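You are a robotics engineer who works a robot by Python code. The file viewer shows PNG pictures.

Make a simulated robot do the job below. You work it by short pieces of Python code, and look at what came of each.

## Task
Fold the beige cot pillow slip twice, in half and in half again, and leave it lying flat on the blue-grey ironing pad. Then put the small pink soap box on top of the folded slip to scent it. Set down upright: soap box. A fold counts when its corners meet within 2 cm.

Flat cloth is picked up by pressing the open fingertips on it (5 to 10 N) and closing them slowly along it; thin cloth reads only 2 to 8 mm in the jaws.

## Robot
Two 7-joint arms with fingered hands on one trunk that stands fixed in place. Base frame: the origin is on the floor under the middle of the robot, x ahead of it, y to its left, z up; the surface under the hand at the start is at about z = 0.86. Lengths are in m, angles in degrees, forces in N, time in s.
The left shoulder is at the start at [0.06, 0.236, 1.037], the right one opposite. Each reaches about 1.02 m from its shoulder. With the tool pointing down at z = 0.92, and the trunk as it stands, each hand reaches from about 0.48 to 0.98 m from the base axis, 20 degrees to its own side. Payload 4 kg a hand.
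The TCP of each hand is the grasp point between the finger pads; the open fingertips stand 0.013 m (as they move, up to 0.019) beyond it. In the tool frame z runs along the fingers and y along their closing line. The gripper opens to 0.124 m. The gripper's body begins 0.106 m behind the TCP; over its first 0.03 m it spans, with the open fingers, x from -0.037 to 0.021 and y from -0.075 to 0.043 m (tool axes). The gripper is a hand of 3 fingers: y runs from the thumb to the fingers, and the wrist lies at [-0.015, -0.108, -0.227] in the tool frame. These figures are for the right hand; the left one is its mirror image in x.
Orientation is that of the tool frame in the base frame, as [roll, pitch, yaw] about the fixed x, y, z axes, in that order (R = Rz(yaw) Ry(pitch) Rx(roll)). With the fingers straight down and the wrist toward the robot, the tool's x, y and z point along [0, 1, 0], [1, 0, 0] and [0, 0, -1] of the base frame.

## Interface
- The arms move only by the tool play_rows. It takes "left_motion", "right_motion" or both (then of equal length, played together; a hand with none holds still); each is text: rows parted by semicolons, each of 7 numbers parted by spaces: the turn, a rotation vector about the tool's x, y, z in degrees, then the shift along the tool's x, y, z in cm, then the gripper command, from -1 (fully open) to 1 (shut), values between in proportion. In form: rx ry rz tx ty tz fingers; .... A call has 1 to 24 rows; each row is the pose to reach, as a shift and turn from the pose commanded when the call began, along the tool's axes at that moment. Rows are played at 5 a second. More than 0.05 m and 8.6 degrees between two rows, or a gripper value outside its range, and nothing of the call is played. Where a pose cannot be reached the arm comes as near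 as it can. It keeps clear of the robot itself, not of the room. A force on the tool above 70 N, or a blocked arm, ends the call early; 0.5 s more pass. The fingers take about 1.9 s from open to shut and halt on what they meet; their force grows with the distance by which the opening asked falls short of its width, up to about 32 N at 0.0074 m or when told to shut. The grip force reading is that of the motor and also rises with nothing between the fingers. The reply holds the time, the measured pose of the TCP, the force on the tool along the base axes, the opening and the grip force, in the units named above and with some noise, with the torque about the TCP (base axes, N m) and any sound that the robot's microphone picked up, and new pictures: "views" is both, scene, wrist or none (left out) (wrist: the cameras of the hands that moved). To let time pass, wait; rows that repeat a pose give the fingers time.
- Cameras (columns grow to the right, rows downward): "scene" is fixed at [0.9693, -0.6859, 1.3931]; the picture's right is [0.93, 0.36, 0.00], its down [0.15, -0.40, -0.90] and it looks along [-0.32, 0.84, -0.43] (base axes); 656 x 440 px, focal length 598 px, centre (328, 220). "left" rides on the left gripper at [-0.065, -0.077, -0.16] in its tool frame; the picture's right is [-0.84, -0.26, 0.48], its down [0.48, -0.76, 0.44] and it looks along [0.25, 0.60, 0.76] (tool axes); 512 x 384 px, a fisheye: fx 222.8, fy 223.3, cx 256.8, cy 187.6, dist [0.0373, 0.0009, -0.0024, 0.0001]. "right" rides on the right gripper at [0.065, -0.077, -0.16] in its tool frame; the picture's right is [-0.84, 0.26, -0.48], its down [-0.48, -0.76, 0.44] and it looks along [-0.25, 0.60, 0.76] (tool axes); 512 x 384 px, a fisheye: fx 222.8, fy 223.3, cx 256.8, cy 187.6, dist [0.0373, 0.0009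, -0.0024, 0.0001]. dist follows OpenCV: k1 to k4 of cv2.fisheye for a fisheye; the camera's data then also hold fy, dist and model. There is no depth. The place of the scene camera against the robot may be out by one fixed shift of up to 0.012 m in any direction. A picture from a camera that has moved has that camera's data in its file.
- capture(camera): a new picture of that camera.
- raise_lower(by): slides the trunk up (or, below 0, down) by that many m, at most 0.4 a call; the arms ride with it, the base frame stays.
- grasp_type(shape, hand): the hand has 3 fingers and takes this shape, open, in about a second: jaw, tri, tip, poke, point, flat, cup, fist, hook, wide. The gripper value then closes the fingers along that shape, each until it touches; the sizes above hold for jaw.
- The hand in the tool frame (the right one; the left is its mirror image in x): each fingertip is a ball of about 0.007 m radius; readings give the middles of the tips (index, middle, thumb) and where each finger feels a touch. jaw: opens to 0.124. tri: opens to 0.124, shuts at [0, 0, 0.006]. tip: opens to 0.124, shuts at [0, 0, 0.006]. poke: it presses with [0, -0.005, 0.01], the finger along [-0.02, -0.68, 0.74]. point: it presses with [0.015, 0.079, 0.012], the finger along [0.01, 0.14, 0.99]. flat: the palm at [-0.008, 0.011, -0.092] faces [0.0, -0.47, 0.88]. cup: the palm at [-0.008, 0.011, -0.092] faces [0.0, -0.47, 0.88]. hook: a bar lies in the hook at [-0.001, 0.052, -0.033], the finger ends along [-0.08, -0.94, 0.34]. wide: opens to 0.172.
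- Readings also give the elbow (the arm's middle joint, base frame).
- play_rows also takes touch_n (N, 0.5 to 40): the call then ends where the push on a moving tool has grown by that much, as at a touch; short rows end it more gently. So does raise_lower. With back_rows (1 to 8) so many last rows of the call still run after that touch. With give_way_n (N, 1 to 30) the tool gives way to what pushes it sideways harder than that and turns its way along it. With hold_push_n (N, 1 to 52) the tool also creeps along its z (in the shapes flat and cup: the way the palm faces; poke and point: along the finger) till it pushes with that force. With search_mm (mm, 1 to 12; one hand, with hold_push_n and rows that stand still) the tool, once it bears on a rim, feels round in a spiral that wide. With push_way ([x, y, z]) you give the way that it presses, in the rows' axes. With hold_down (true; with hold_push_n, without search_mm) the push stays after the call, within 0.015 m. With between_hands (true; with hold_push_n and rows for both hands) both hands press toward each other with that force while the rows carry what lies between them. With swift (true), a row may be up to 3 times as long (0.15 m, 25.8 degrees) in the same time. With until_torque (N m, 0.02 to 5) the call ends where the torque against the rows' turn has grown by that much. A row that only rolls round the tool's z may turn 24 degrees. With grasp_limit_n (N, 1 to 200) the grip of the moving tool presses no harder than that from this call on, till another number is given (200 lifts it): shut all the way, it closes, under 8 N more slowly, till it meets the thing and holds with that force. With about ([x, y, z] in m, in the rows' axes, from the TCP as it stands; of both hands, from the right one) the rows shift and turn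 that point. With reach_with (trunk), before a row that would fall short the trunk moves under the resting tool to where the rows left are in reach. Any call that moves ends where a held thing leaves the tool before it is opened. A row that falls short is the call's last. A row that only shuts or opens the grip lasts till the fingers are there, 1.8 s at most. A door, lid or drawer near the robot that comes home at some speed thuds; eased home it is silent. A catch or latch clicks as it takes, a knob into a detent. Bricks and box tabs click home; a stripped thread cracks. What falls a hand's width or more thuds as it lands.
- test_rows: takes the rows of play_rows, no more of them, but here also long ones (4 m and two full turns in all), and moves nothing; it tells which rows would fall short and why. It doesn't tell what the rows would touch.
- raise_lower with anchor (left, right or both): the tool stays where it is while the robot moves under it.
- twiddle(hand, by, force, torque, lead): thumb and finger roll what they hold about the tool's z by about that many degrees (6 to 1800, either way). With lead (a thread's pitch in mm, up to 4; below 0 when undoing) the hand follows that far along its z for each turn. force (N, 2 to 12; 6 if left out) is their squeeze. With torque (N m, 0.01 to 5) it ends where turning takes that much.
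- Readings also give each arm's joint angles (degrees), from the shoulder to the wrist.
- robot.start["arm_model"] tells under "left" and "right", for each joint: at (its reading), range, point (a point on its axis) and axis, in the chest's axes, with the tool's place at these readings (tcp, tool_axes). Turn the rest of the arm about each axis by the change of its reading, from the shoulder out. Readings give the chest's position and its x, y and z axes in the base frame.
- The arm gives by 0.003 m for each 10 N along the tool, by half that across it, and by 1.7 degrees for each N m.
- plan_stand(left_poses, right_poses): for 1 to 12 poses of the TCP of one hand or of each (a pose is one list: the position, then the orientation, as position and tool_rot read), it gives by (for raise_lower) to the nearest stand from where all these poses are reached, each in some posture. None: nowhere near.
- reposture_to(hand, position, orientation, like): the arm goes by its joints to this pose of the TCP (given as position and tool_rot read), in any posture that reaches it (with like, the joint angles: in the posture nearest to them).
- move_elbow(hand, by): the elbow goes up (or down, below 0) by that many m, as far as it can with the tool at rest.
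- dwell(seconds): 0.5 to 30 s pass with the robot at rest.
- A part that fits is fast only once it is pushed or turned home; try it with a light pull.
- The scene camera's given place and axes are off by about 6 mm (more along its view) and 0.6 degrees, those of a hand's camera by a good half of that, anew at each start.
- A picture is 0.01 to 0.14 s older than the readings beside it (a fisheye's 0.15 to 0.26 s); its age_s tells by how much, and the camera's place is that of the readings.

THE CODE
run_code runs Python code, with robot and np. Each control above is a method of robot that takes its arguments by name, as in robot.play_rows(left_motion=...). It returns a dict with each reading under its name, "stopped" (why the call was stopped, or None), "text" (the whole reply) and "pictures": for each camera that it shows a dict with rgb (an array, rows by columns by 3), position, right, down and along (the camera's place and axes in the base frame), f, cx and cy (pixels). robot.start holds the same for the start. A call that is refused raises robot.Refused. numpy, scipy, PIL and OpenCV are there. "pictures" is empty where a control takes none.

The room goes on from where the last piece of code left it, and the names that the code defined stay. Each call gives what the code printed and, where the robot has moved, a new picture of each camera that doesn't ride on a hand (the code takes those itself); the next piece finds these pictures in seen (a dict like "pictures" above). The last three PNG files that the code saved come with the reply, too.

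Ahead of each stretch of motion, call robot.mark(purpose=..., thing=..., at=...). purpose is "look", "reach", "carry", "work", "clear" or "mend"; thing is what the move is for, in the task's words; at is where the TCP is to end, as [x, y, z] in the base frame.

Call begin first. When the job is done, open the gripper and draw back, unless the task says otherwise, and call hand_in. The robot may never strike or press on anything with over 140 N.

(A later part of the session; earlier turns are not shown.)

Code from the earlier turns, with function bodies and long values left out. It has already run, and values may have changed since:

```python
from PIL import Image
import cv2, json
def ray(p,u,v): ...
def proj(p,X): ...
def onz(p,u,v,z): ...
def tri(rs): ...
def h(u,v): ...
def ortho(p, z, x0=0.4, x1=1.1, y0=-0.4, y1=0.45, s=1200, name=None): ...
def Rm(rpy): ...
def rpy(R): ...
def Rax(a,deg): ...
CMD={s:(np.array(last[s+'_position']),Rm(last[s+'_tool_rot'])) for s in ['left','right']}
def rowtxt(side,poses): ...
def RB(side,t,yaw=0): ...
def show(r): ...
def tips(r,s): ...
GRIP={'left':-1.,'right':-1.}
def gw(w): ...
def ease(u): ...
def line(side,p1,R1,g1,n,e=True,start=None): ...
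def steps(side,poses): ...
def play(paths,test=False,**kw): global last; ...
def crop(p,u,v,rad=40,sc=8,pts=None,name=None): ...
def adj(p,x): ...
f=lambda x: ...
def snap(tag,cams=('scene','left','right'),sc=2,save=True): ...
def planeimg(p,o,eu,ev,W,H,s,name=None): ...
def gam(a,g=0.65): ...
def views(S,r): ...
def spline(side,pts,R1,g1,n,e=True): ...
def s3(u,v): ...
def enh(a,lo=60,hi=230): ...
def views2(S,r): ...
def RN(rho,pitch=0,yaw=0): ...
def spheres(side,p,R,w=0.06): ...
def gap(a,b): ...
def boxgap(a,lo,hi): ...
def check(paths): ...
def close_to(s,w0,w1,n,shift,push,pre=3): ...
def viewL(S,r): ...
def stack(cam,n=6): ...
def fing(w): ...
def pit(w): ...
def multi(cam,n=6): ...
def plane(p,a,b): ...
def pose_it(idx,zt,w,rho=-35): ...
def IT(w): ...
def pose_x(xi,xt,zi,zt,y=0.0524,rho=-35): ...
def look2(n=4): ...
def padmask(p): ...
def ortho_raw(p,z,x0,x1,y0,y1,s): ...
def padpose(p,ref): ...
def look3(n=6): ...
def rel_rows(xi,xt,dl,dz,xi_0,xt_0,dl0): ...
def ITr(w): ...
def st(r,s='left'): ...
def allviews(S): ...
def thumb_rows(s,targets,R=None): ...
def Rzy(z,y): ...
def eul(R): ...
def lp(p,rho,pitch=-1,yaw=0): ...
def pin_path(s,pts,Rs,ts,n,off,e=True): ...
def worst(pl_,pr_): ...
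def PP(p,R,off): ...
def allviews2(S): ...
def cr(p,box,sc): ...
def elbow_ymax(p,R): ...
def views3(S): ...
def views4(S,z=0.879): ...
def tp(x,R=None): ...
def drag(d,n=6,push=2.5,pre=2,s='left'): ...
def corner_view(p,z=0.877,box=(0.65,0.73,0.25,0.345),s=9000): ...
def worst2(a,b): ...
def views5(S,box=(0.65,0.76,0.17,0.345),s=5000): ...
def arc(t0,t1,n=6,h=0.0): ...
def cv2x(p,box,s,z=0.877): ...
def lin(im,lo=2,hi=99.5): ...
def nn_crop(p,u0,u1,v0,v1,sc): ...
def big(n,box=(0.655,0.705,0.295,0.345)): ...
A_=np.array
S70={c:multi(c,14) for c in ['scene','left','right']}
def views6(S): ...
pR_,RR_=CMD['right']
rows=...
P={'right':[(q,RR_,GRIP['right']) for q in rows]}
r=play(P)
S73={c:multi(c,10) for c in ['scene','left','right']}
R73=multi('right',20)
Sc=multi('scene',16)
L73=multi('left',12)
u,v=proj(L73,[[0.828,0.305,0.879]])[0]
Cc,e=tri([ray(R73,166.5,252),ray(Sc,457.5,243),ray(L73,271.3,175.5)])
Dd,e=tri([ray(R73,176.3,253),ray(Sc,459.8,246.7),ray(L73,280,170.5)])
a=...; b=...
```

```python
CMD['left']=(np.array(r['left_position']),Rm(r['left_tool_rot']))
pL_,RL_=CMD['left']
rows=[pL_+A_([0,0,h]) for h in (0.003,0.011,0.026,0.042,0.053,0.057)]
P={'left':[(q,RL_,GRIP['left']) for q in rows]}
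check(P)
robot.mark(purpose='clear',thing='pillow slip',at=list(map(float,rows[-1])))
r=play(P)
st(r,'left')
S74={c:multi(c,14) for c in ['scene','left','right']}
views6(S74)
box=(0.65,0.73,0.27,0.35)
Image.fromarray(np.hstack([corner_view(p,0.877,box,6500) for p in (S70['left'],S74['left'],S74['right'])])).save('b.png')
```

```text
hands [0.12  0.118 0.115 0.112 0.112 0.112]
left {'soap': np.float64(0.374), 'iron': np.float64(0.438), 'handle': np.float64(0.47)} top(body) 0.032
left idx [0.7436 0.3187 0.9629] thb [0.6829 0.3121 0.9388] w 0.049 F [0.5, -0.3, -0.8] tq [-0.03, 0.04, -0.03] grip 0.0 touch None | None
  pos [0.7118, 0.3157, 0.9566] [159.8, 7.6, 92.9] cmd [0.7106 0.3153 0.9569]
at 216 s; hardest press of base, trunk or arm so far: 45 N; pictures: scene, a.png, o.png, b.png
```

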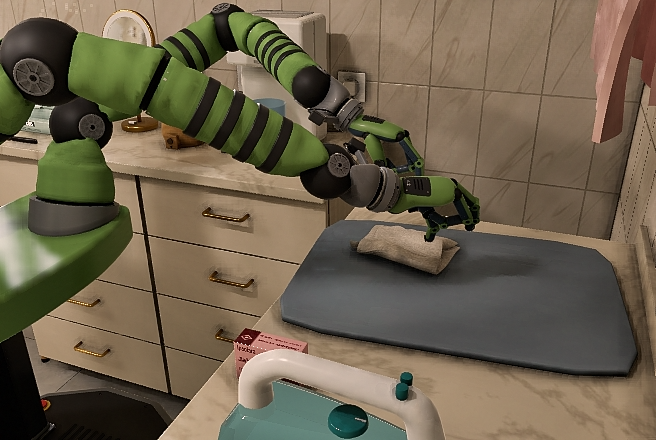

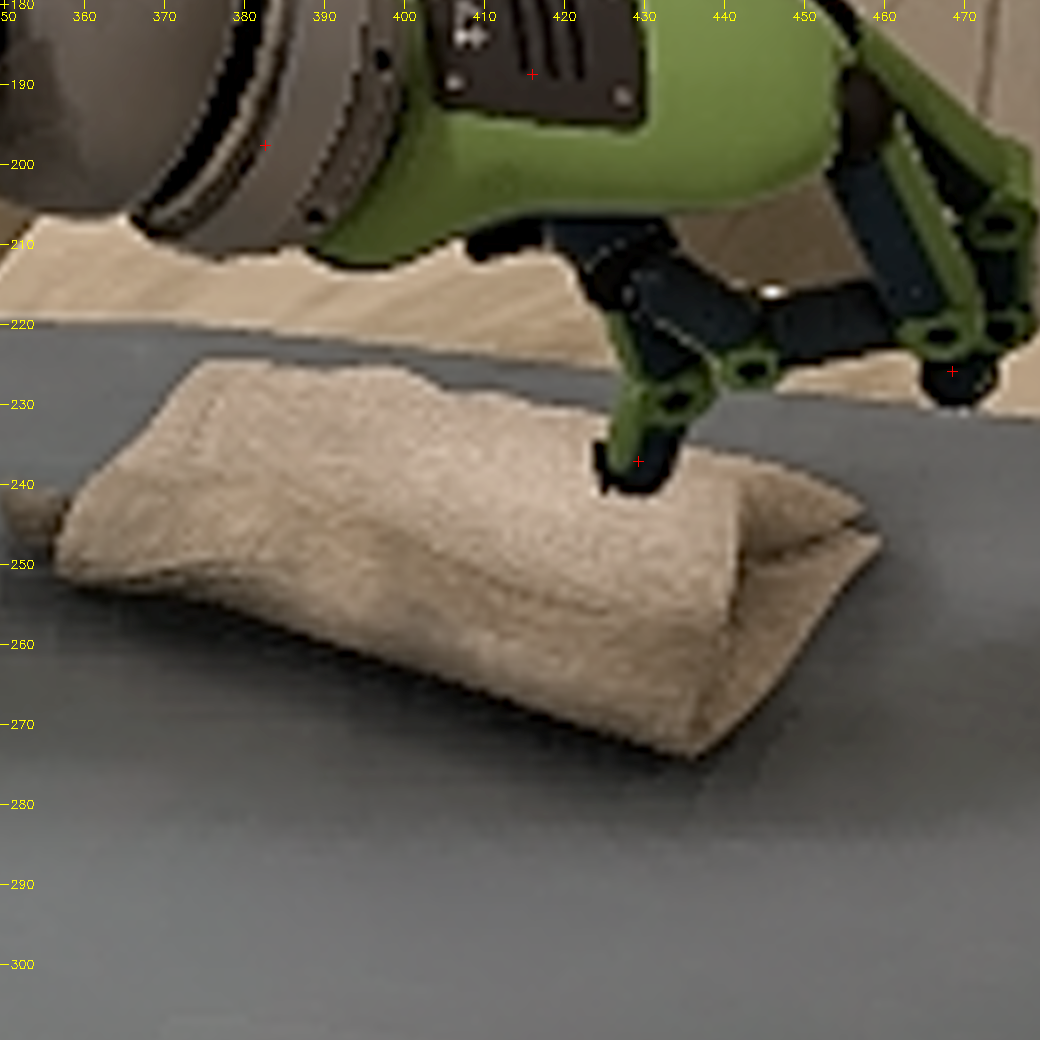

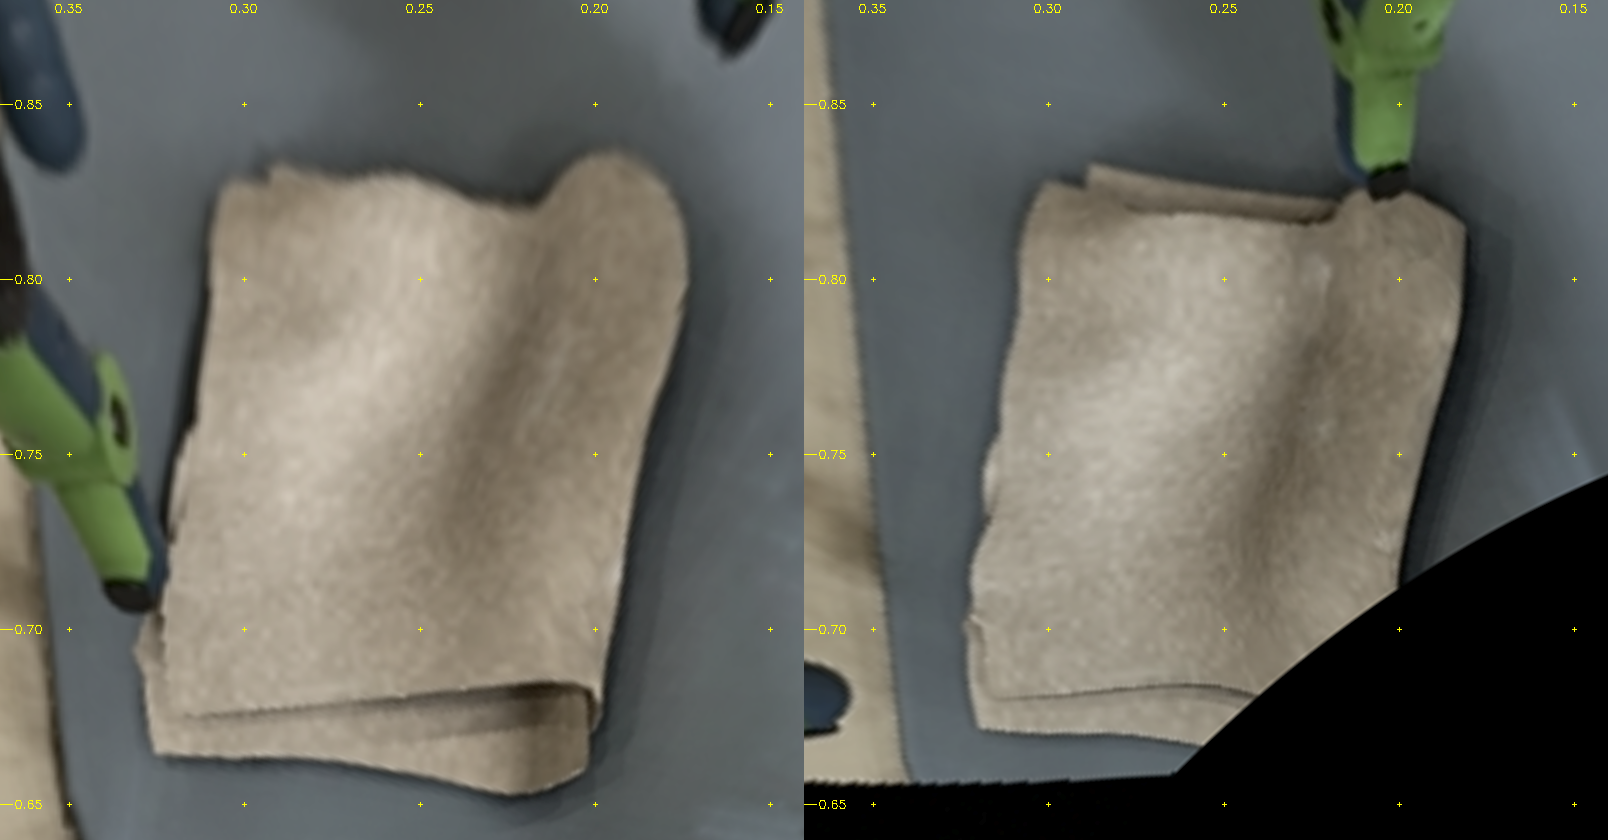

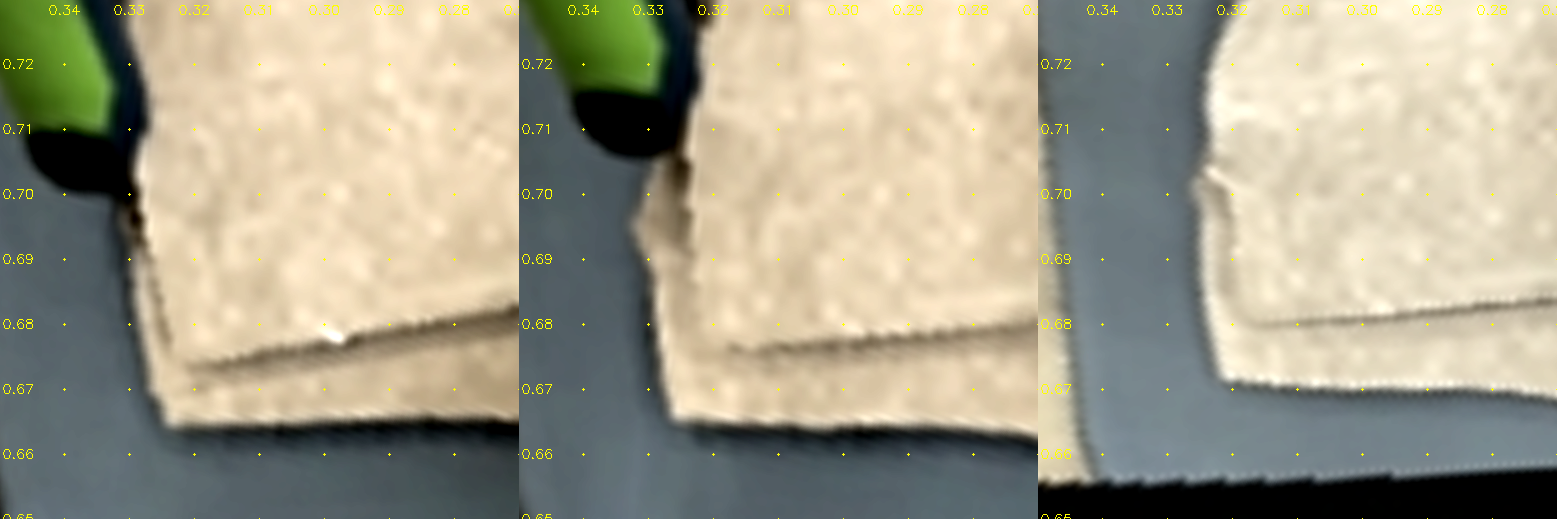

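```python
CMD['left']=(np.array(r['left_position']),Rm(r['left_tool_rot']))
tl=tips(r,'left')[2]
tg=np.array([0.6695,0.308,0.8812])
ul=[0.08,0.3,0.58,0.8,0.93,0.98,1,1,1]
P={'left':thumb_rows('left',[np.r_[tl[:2]+(tg[:2]-tl[:2])*min(1,k/0.8),tl[2]+(tg[2]-tl[2])*k] for k in ul])}
print(elbow_ymax(*P['left'][-1][:2]))
robot.mark(purpose='reach',thing='pillow slip',at=list(map(float,P['left'][-1][0])))
r=play(P)
st(r,'left'); print(r['left_elbow'])
S75={c:multi(c,8) for c in ['left','right']}
box=(0.65,0.73,0.26,0.35)
Image.fromarray(np.hstack([corner_view(S75['left'],0.877,box,8000),corner_view(S75['right'],0.877,box,8000)])).save('o.png')
```

```text
0.592
left idx [0.73   0.315  0.9038] thb [0.6693 0.3084 0.8797] w 0.049 F [-0.9, -0.1, 1.0] tq [-0.01, 0.03, -0.02] grip 0.1 touch None | None
  pos [0.6982, 0.312, 0.8975] [159.8, 7.6, 92.9] cmd [0.6984 0.3116 0.899 ]
[0.2327, 0.5777, 1.1505]
at 218 s; hardest press of base, trunk or arm so far: 45 N; pictures: scene, o.png
```

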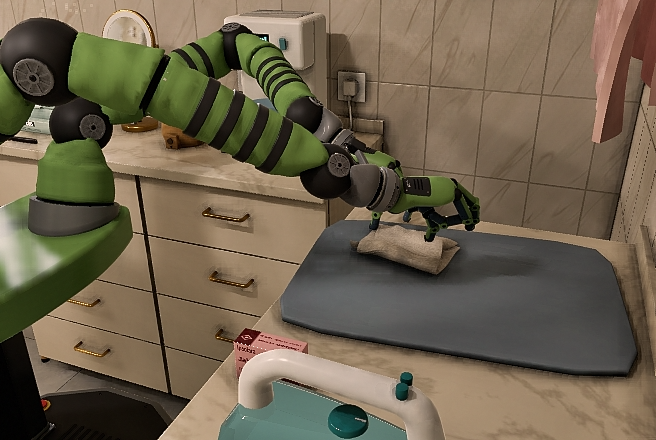

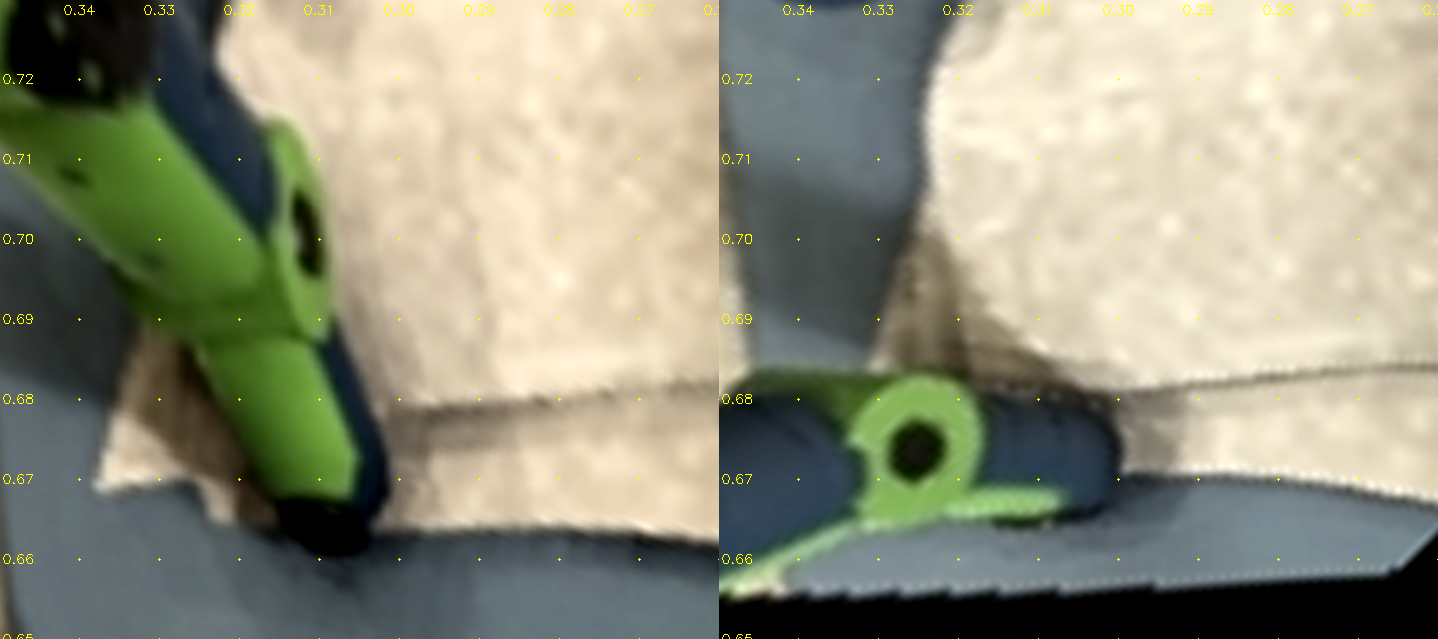

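```python
pL_,RL_=CMD['left']
rows=[pL_+np.array([0.001*k,0.0135*k,0.0]) for k in ease(np.arange(1,8)/7)]
rows+=[rows[-1]]*2
P={'left':[(q,RL_,GRIP['left']) for q in rows]}
robot.mark(purpose='work',thing='pillow slip',at=list(map(float,rows[-1])))
r=play(P)
st(r,'left'); print(r['left_elbow'])
S76={c:multi(c,10) for c in ['scene','left','right']}
box=(0.65,0.73,0.26,0.35)
Image.fromarray(np.hstack([corner_view(S76['left'],0.877,box,8000),corner_view(S76['right'],0.877,box,8000)])).save('b.png')
a=ortho(S76['left'],0.879,0.64,0.88,0.14,0.37,3500); b=ortho(S76['right'],0.879,0.64,0.88,0.14,0.37,3500)
Image.fromarray(gam(np.hstack([a,b]),0.8)).save('o.png')
```

```text
left idx [0.73   0.3269 0.9033] thb [0.6693 0.3203 0.8792] w 0.0491 F [-0.5, -1.0, 0.8] tq [-0.01, 0.01, 0.06] grip 0.1 touch None | None
  pos [0.6982, 0.3239, 0.897] [159.8, 7.6, 92.9] cmd [0.6994 0.3251 0.899 ]
[0.229, 0.5768, 1.1548]
at 220 s; hardest press of base, trunk or arm so far: 45 N; pictures: scene, b.png, o.png
```

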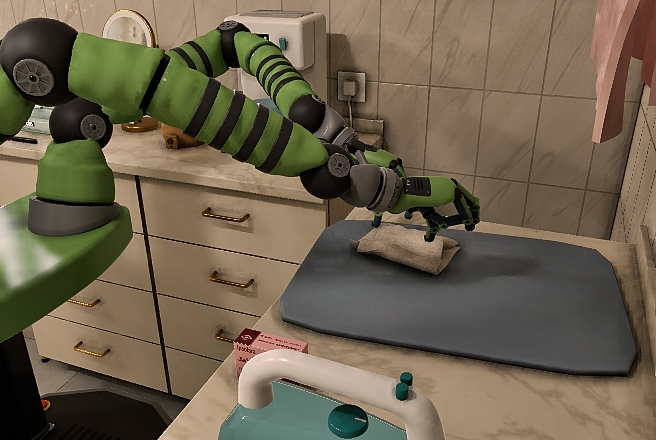

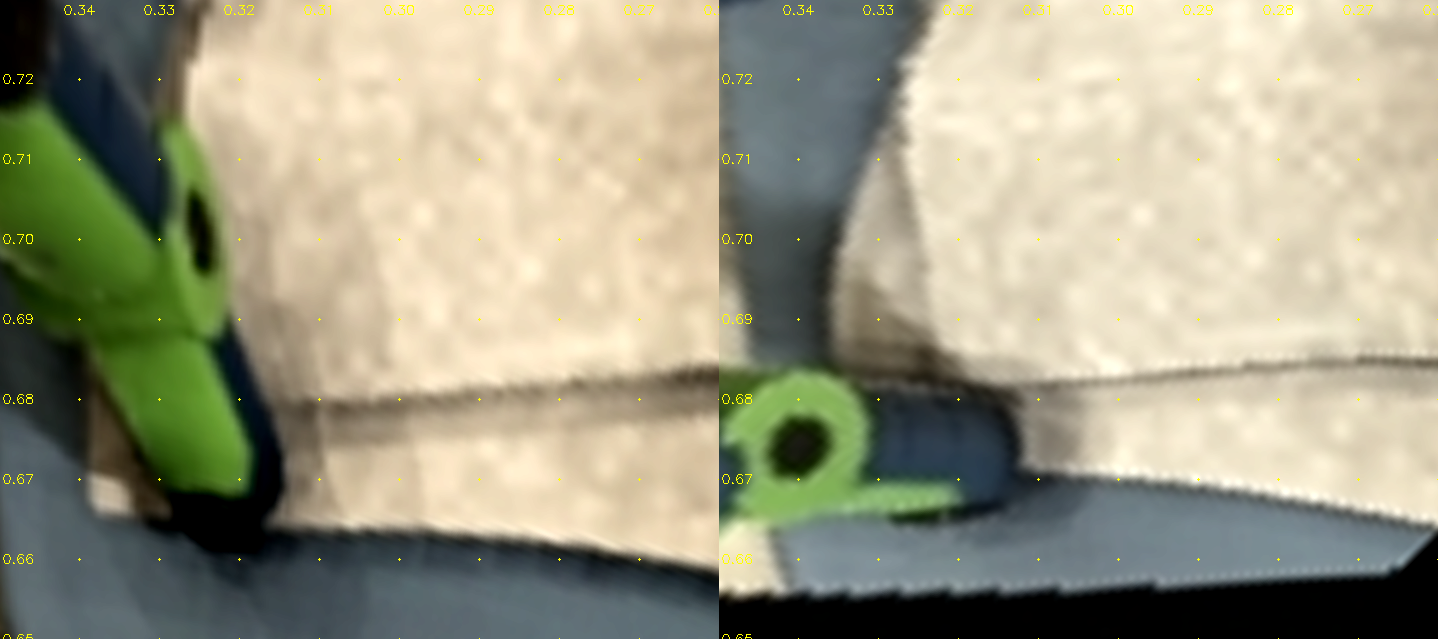

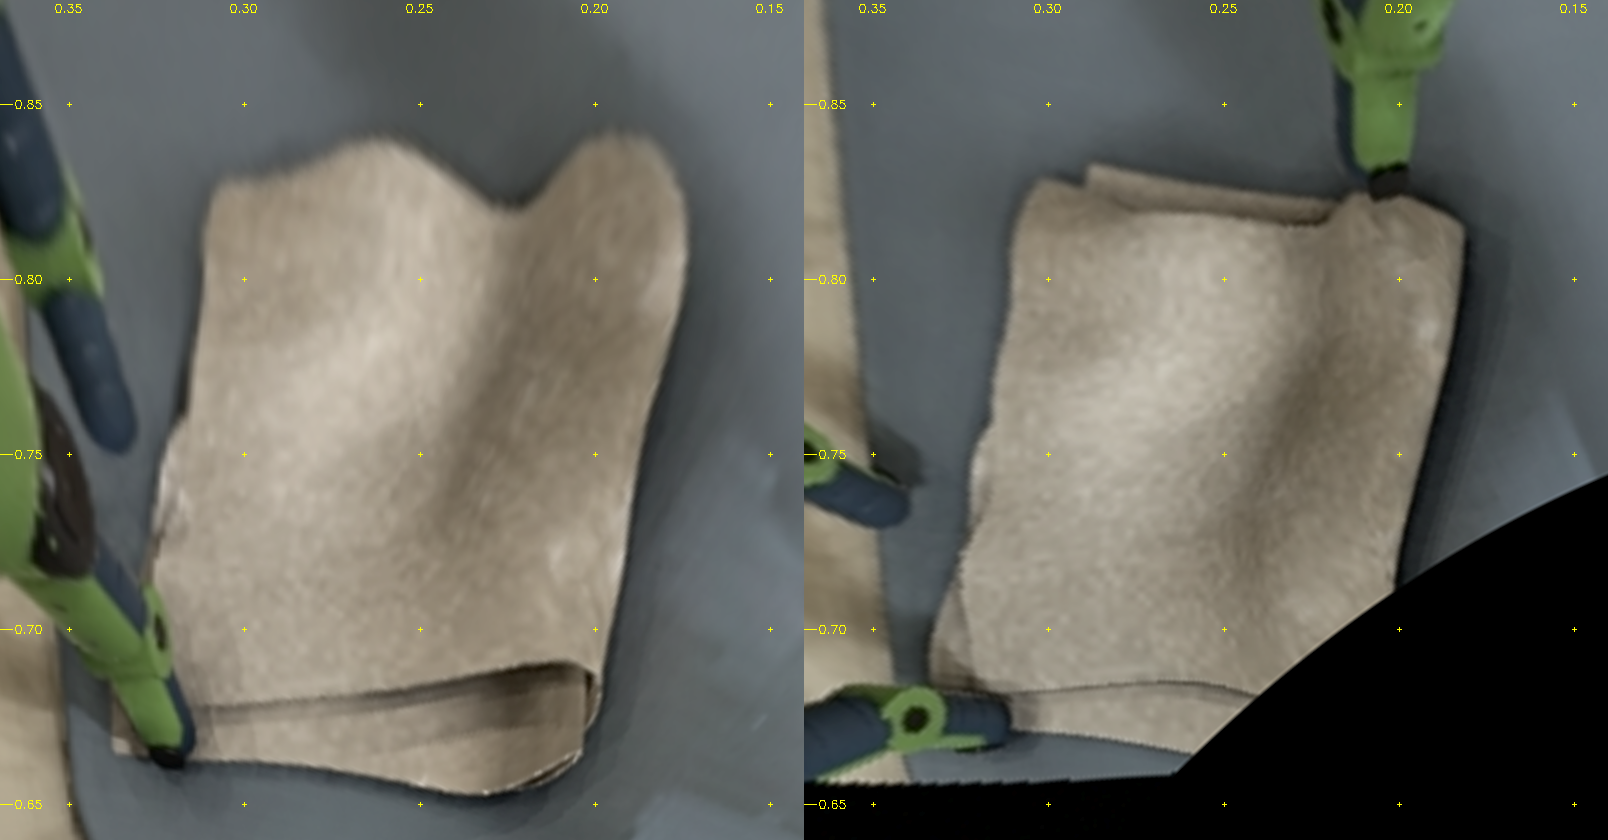

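```python
CMD['left']=(np.array(r['left_position']),Rm(r['left_tool_rot']))
tl=tips(r,'left')[2]
Lw=[tl+[0,0,0.004],[0.672,0.319,0.890],[0.680,0.315,0.892],[0.687,0.3125,0.889],[0.688,0.312,0.8845],[0.688,0.312,0.8820],[0.688,0.312,0.8820],[0.688,0.312,0.8820]]
P={'left':thumb_rows('left',Lw)}
robot.mark(purpose='reach',thing='pillow slip',at=list(map(float,P['left'][-1][0])))
r=play(P)
st(r,'left')
S77={c:multi(c,8) for c in ['left','right']}
box=(0.65,0.73,0.26,0.35)
Image.fromarray(np.hstack([corner_view(S77['left'],0.877,box,8000),corner_view(S77['right'],0.877,box,8000)])).save('b.png')
```

```text
left idx [0.7488 0.3193 0.9073] thb [0.6881 0.3127 0.8832] w 0.0491 F [0.1, -0.9, 1.7] tq [0.03, -0.04, 0.0] grip 0.1 touch None | None
  pos [0.717, 0.3163, 0.901] [159.8, 7.6, 92.9] cmd [0.7169 0.3156 0.8998]
at 222 s; hardest press of base, trunk or arm so far: 45 N; pictures: scene, b.png
```

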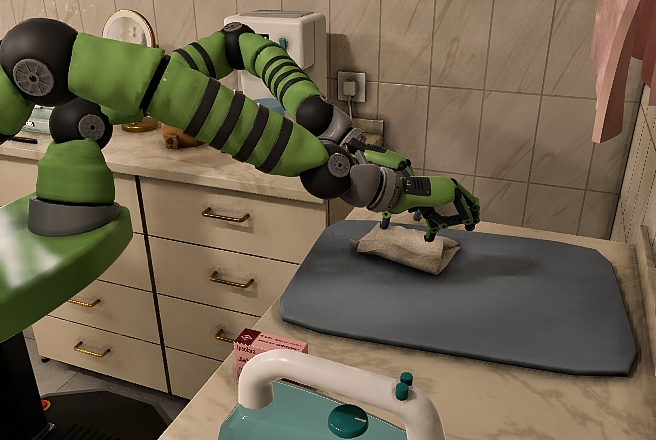

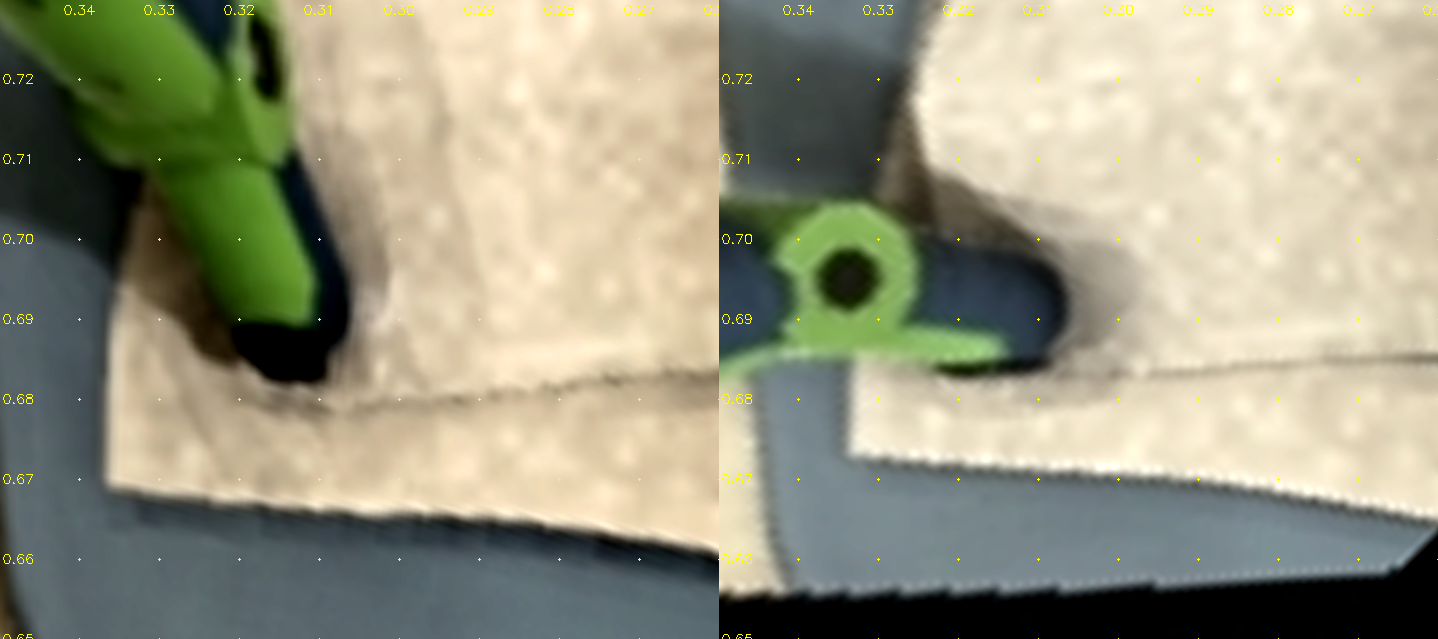

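```python
pL_,RL_=CMD['left']
rows=[pL_+np.array([-0.007*k,0.0155*k,-0.0002]) for k in ease(np.arange(1,8)/7)]
e_=rows[-1]
rows+=[e_,e_,e_+[0,0,0.003],e_+[0,0,0.012],e_+[0.001,-0.001,0.028],e_+[0.003,-0.003,0.045],e_+[0.005,-0.005,0.056],e_+[0.006,-0.006,0.06]]
P={'left':[(q,RL_,GRIP['left']) for q in rows]}
print(elbow_ymax(e_,RL_))
robot.mark(purpose='work',thing='pillow slip',at=list(map(float,e_)))
r=play(P)
st(r,'left')
S78={c:multi(c,14) for c in ['scene','left','right']}
views6(S78)
box=(0.65,0.73,0.275,0.355)
Image.fromarray(np.hstack([corner_view(p,0.877,box,6500) for p in (S74['left'],S78['left'],S78['right'])])).save('b.png')
```

```text
0.594
left idx [0.7477 0.3299 0.9667] thb [0.687  0.3233 0.9426] w 0.0496 F [0.8, 0.8, 0.0] tq [-0.01, 0.0, -0.03] grip 0.1 touch None | None
  pos [0.7159, 0.3269, 0.9604] [159.8, 7.6, 92.9] cmd [0.7159 0.3251 0.9596]
at 225 s; hardest press of base, trunk or arm so far: 45 N; pictures: scene, a.png, o.png, b.png
```

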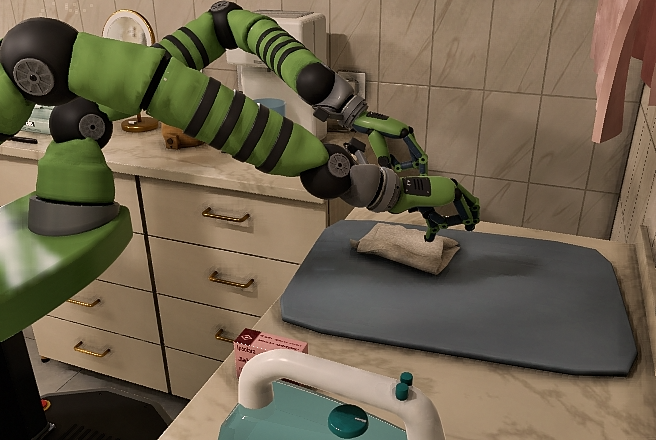

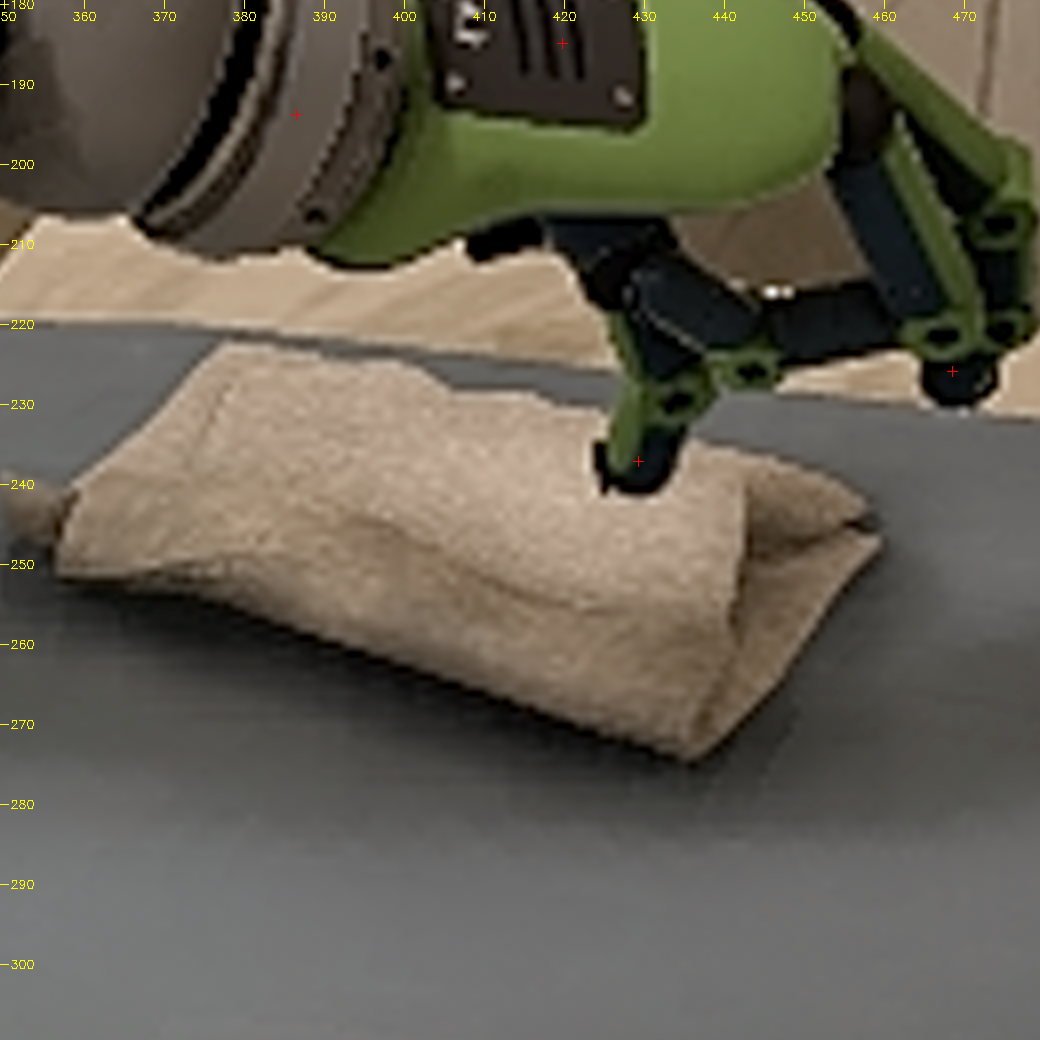

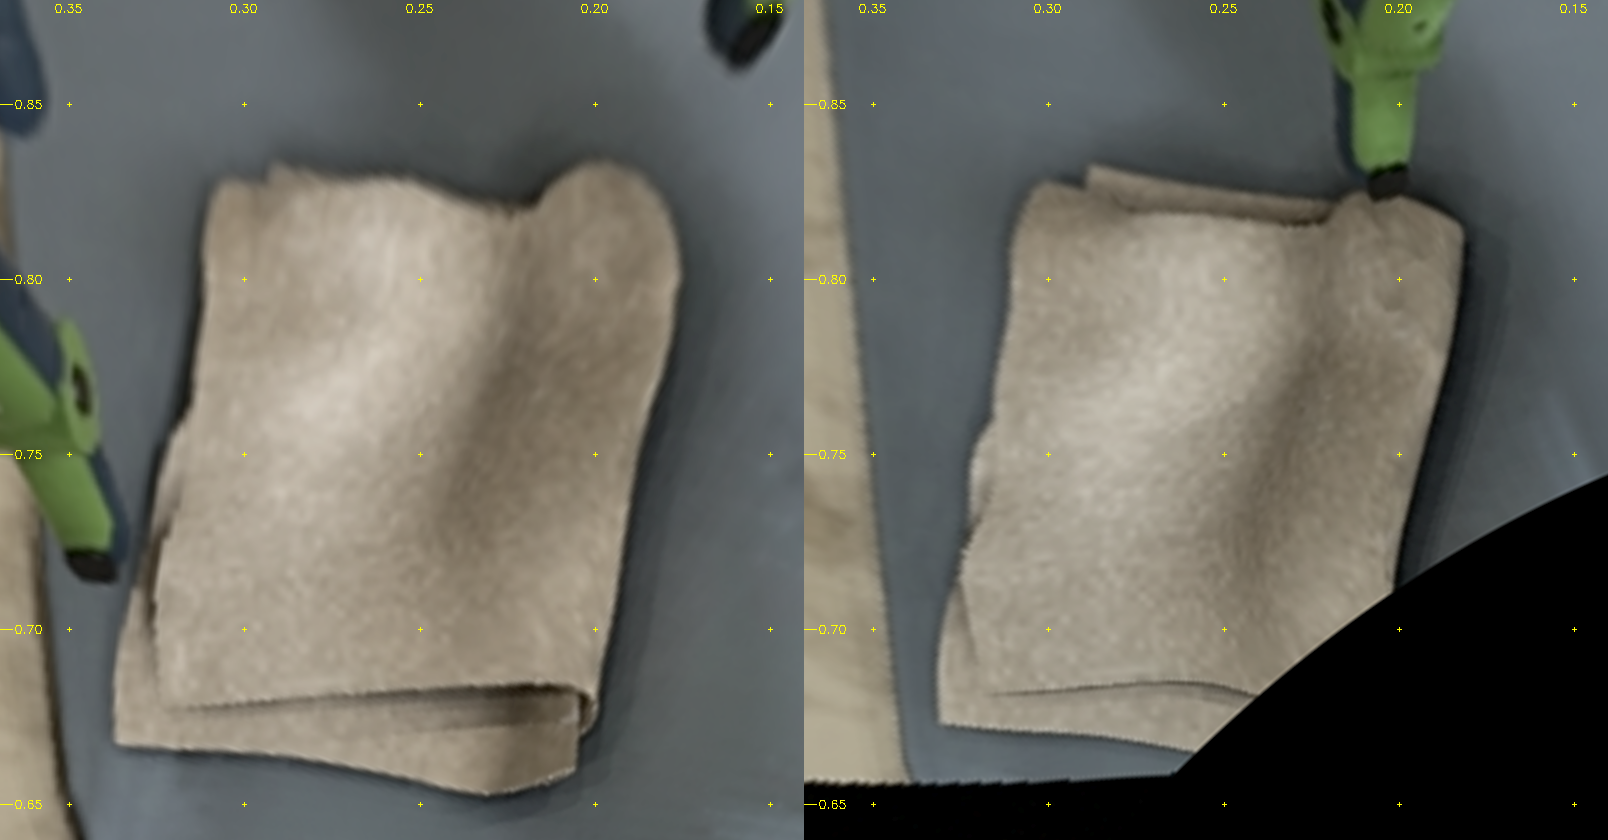

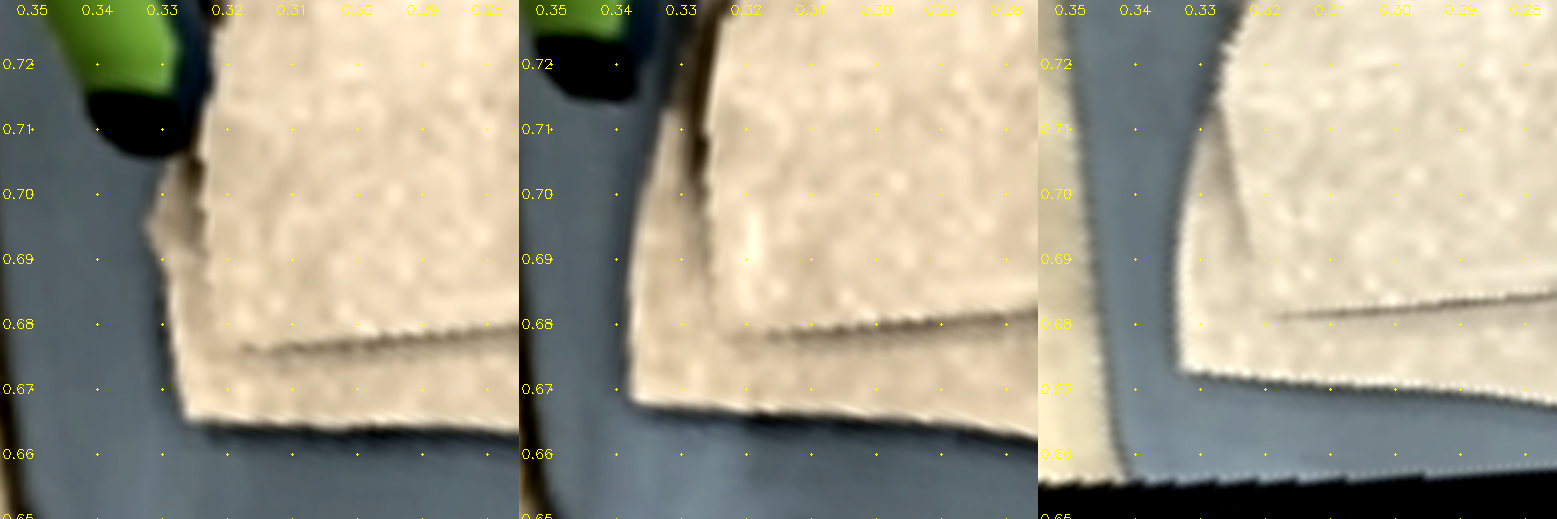

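```python
for s in ['left','right']: CMD[s]=(np.array(r[s+'_position']),Rm(r[s+'_tool_rot']))
RLc=CMD['left'][1]
pLhold=np.array([0.681,0.330,0.882])-RLc@np.array([-0.0003,-0.0316,0.0065])
for t in (15,25):
  for yb in (0.245,0.255):
    for yaw in (0,-7):
        Rs=RB('right',t,yaw)
        a=spheres('left',pLhold,RLc,0.05)
        print(t,yb,yaw,[round(gap(a,spheres('right',A_([0.725,yb,z]),Rs,w)),3) for z,w in((0.92,0.03),(0.92,0.05),(0.97,0.05))])
for t in (15,20,25):
    Rs=RB('right',t)
    P={'right':[(A_([0.6695,-0.1345,z]),Rs,gw(0.06)) for z in (0.97,0.93,0.903)]}
    print(t); check(P)
Rs=RB('right',20,-5)
_=play({'left':[(pLhold,RLc,GRIP['left'])]*3,'right':[(A_([0.72,0.20,0.97]),Rs,gw(0.03)),(A_([0.725,0.25,0.95]),Rs,gw(0.03)),(A_([0.725,0.25,0.92]),Rs,gw(0.05))]},test=True)
```

```text
15 0.245 0 [np.float64(0.027), np.float64(0.027), np.float64(0.023)]
15 0.245 -7 [np.float64(0.027), np.float64(0.024), np.float64(0.024)]
15 0.255 0 [np.float64(0.017), np.float64(0.017), np.float64(0.015)]
15 0.255 -7 [np.float64(0.017), np.float64(0.015), np.float64(0.016)]
25 0.245 0 [np.float64(0.029), np.float64(0.026), np.float64(0.02)]
25 0.245 -7 [np.float64(0.027), np.float64(0.026), np.float64(0.02)]
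25 0.255 0 [np.float64(0.019), np.float64(0.018), np.float64(0.011)]
25 0.255 -7 [np.float64(0.017), np.float64(0.017), np.float64(0.011)]
15
hands [0.334 0.344 0.354]
right {'soap': np.float64(0.013), 'iron': np.float64(-0.002), 'handle': np.float64(0.024)} top(body) 0.047
20
hands [0.334 0.344 0.354]
right {'soap': np.float64(0.013), 'iron': np.float64(-0.0), 'handle': np.float64(0.031)} top(body) 0.046
25
hands [0.333 0.344 0.354]
right {'soap': np.float64(0.013), 'iron': np.float64(0.002), 'handle': np.float64(0.038)} top(body) 0.045
{'left': (np.float64(0.0624), 0), 'right': (np.float64(0.1102), np.float64(82.78))}
every row is in reach
left fingertips at the last pose, as now bent (base frame): [[0.74, 0.336, 0.906], [0.68, 0.348, 0.949], [0.68, 0.33, 0.882]]
right fingertips at the last pose, as now bent (base frame): [[0.73, 0.282, 0.915], [0.714, 0.245, 0.978], [0.725, 0.217, 0.914]]
at 225 s; hardest press of base, trunk or arm so far: 45 N; pictures: scene
```

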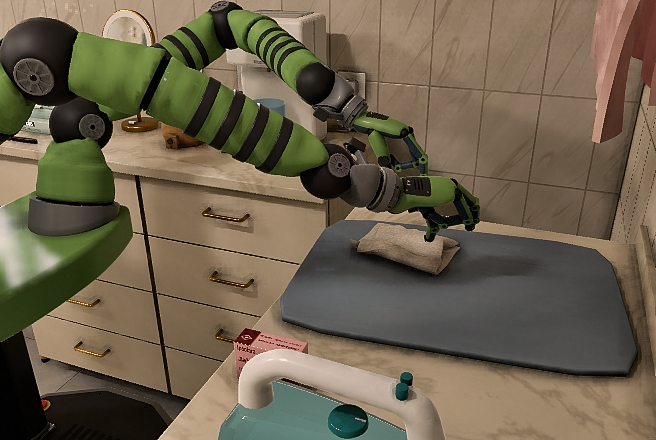

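```python
hov_=A_([0.648,-0.128,0.972]); Rs=RB('right',22)
robot.mark(purpose='reach',thing='soap box',at=[0.6695,-0.1345,0.903])
r=robot.grasp_type(shape='jaw',hand='right')
GRIP['right']=-1.0
CMD['right']=(np.array(r['right_position']),Rm(r['right_tool_rot']))
st(r,'right')
P={'right':spline('right',[[0.76,0.05,0.995],[0.675,-0.08,0.995],hov_],Rs,gw(0.06),15)}
check(P); print(steps('right',P['right']))
t_=robot.test_rows(right_motion=rowtxt('right',P['right'])); print(t_['text'])
if 'every row is in reach' in t_['text']:
    r=play(P); st(r,'right'); print(r['right_elbow'],r['left_position'])
    S79={c:multi(c,6) for c in ['scene','right','left']}
    c=np.array([0.6695,-0.1345]); pts=np.array([[c[0]+a*0.044,c[1]+b*0.015,z] for a in(-1,1) for b in(-1,1) for z in(0.86,0.92)])
    im=cv2.resize(gam(S79['right']['rgb'],0.85),None,fx=2.5,fy=2.5,interpolation=cv2.INTER_CUBIC)
    for a,b in proj(S79['right'],pts): cv2.drawMarker(im,(int((a+.5)*2.5),int((b+.5)*2.5)),(255,255,0),cv2.MARKER_CROSS,12,1)
    Image.fromarray(im).save('b.png')
```

```text
right idx [0.8895 0.2078 0.98  ] thb [0.7685 0.1815 0.9285] w 0.118 F [0.2, -0.3, 0.1] tq [0.0, -0.04, 0.01] grip 0.2 touch None | None
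  pos [0.8286, 0.1889, 0.9552] [154.9, -27.7, 111.2] cmd [0.8286 0.1889 0.9552]
hands [0.119 0.126 0.14  0.161 0.187 0.214 0.233 0.238 0.244 0.256 0.272 0.292
 0.309 0.32  0.324]
right {'soap': np.float64(0.04), 'iron': np.float64(0.03), 'handle': np.float64(0.055)} top(body) 0.069
(np.float64(0.0341), np.float64(7.74))
every row is in reach
right fingertips at the last pose, as now bent (base frame): [[0.642, -0.059, 0.965], [0.658, -0.062, 0.972], [0.648, -0.193, 0.97]]
right idx [ 0.6411 -0.0905  0.9655] thb [ 0.6489 -0.1637  0.9668] w 0.0592 F [-0.1, -0.5, 0.0] tq [-0.03, 0.0, -0.01] grip 0.0 touch None | None
  pos [0.6463, -0.1264, 0.9728] [179.9, 22.0, 179.6] cmd [ 0.648 -0.128  0.972]
[0.3154, -0.5042, 1.1831] [0.7159, 0.3244, 0.9611]
at 230 s; hardest press of base, trunk or arm so far: 45 N; pictures: scene, b.png
```

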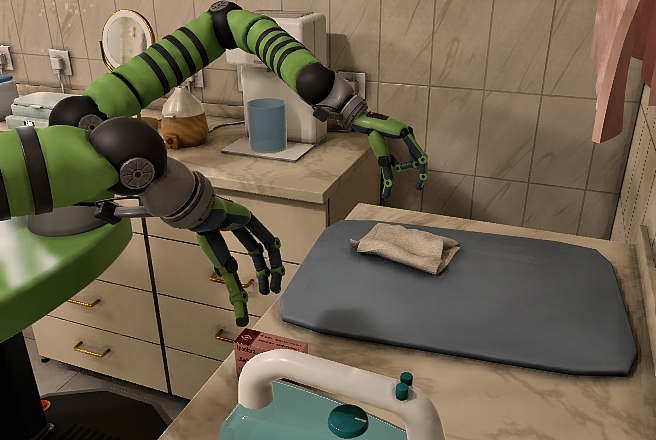

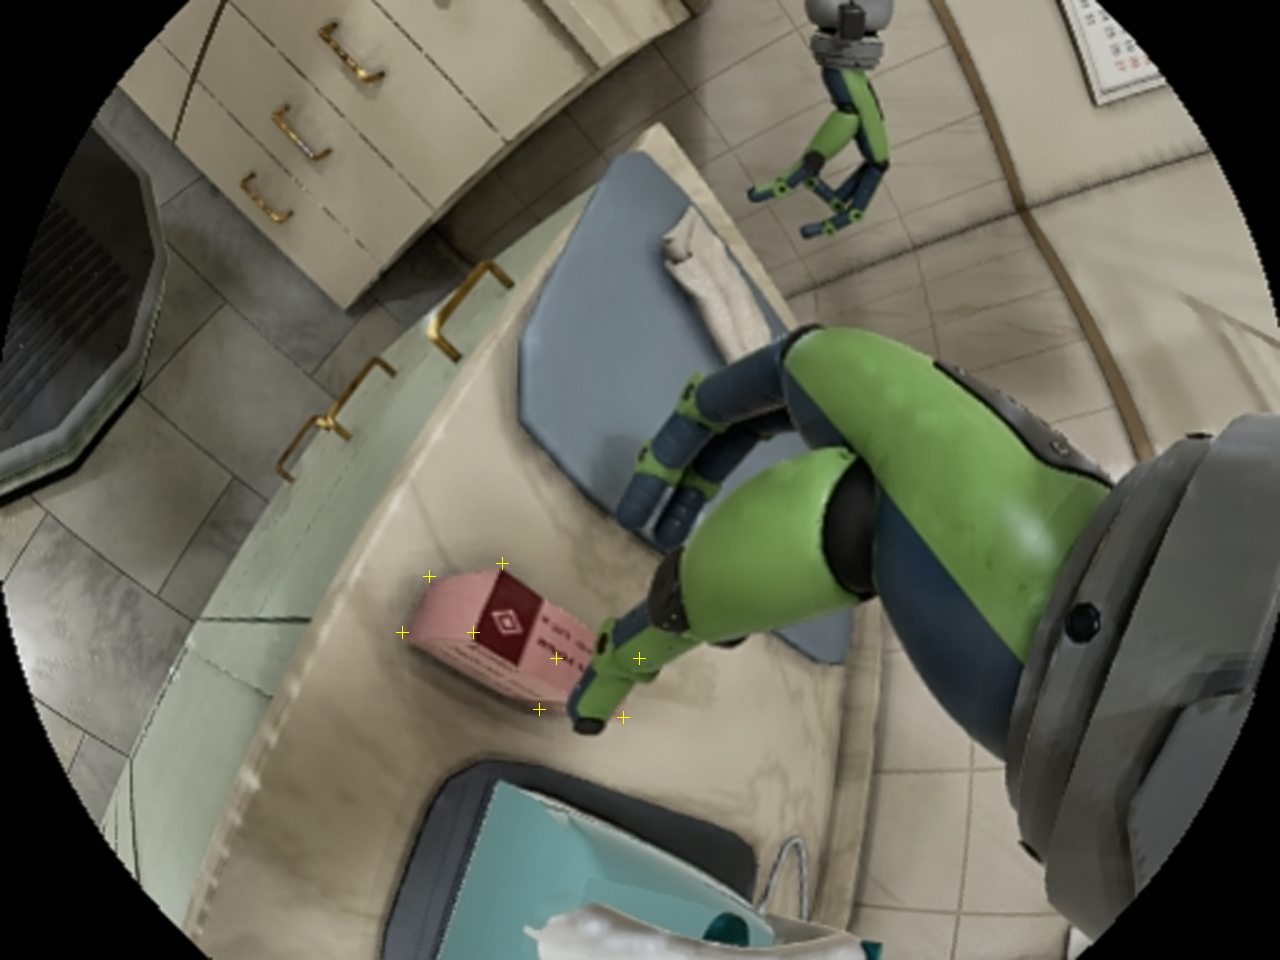

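```python
Rp_=S79['right']
a=ortho(Rp_,0.92,0.60,0.76,-0.26,-0.08,4500); b=ortho(Rp_,0.86,0.60,0.76,-0.26,-0.08,4500)
Image.fromarray(gam(np.hstack([a,b]),0.8)).save('o.png')
for nm,uv,su in (('near-left',(499.5/2.5-.5,570/2.5-.5),(245,327.5)),('near-right',(474/2.5-.5,638/2.5-.5),(233.5,340.7))):
    print(nm,onz(Rp_,*uv,0.92).round(4),tri([ray(Rp_,*uv),ray(S79['scene'],*su)]))
print('iron corner',[onz(Rp_,498/2.5,783/2.5,z).round(3) for z in (0.87,0.90,0.93)])
```

```text
near-left [ 0.6252 -0.1226  0.92  ] (array([ 0.62567345, -0.12183316,  0.9205305 ]), [np.float64(0.0010038695309358661), np.float64(0.001003869530935758)])
near-right [ 0.6266 -0.151   0.92  ] (array([ 0.62601446, -0.15128758,  0.9210996 ]), [np.float64(5.605879790443187e-05), np.float64(5.6058797904474417e-05)])
iron corner [array([ 0.697, -0.195,  0.87 ]), array([ 0.675, -0.196,  0.9  ]), array([ 0.652, -0.197,  0.93 ])]
at 230 s; hardest press of base, trunk or arm so far: 45 N; pictures: o.png
```

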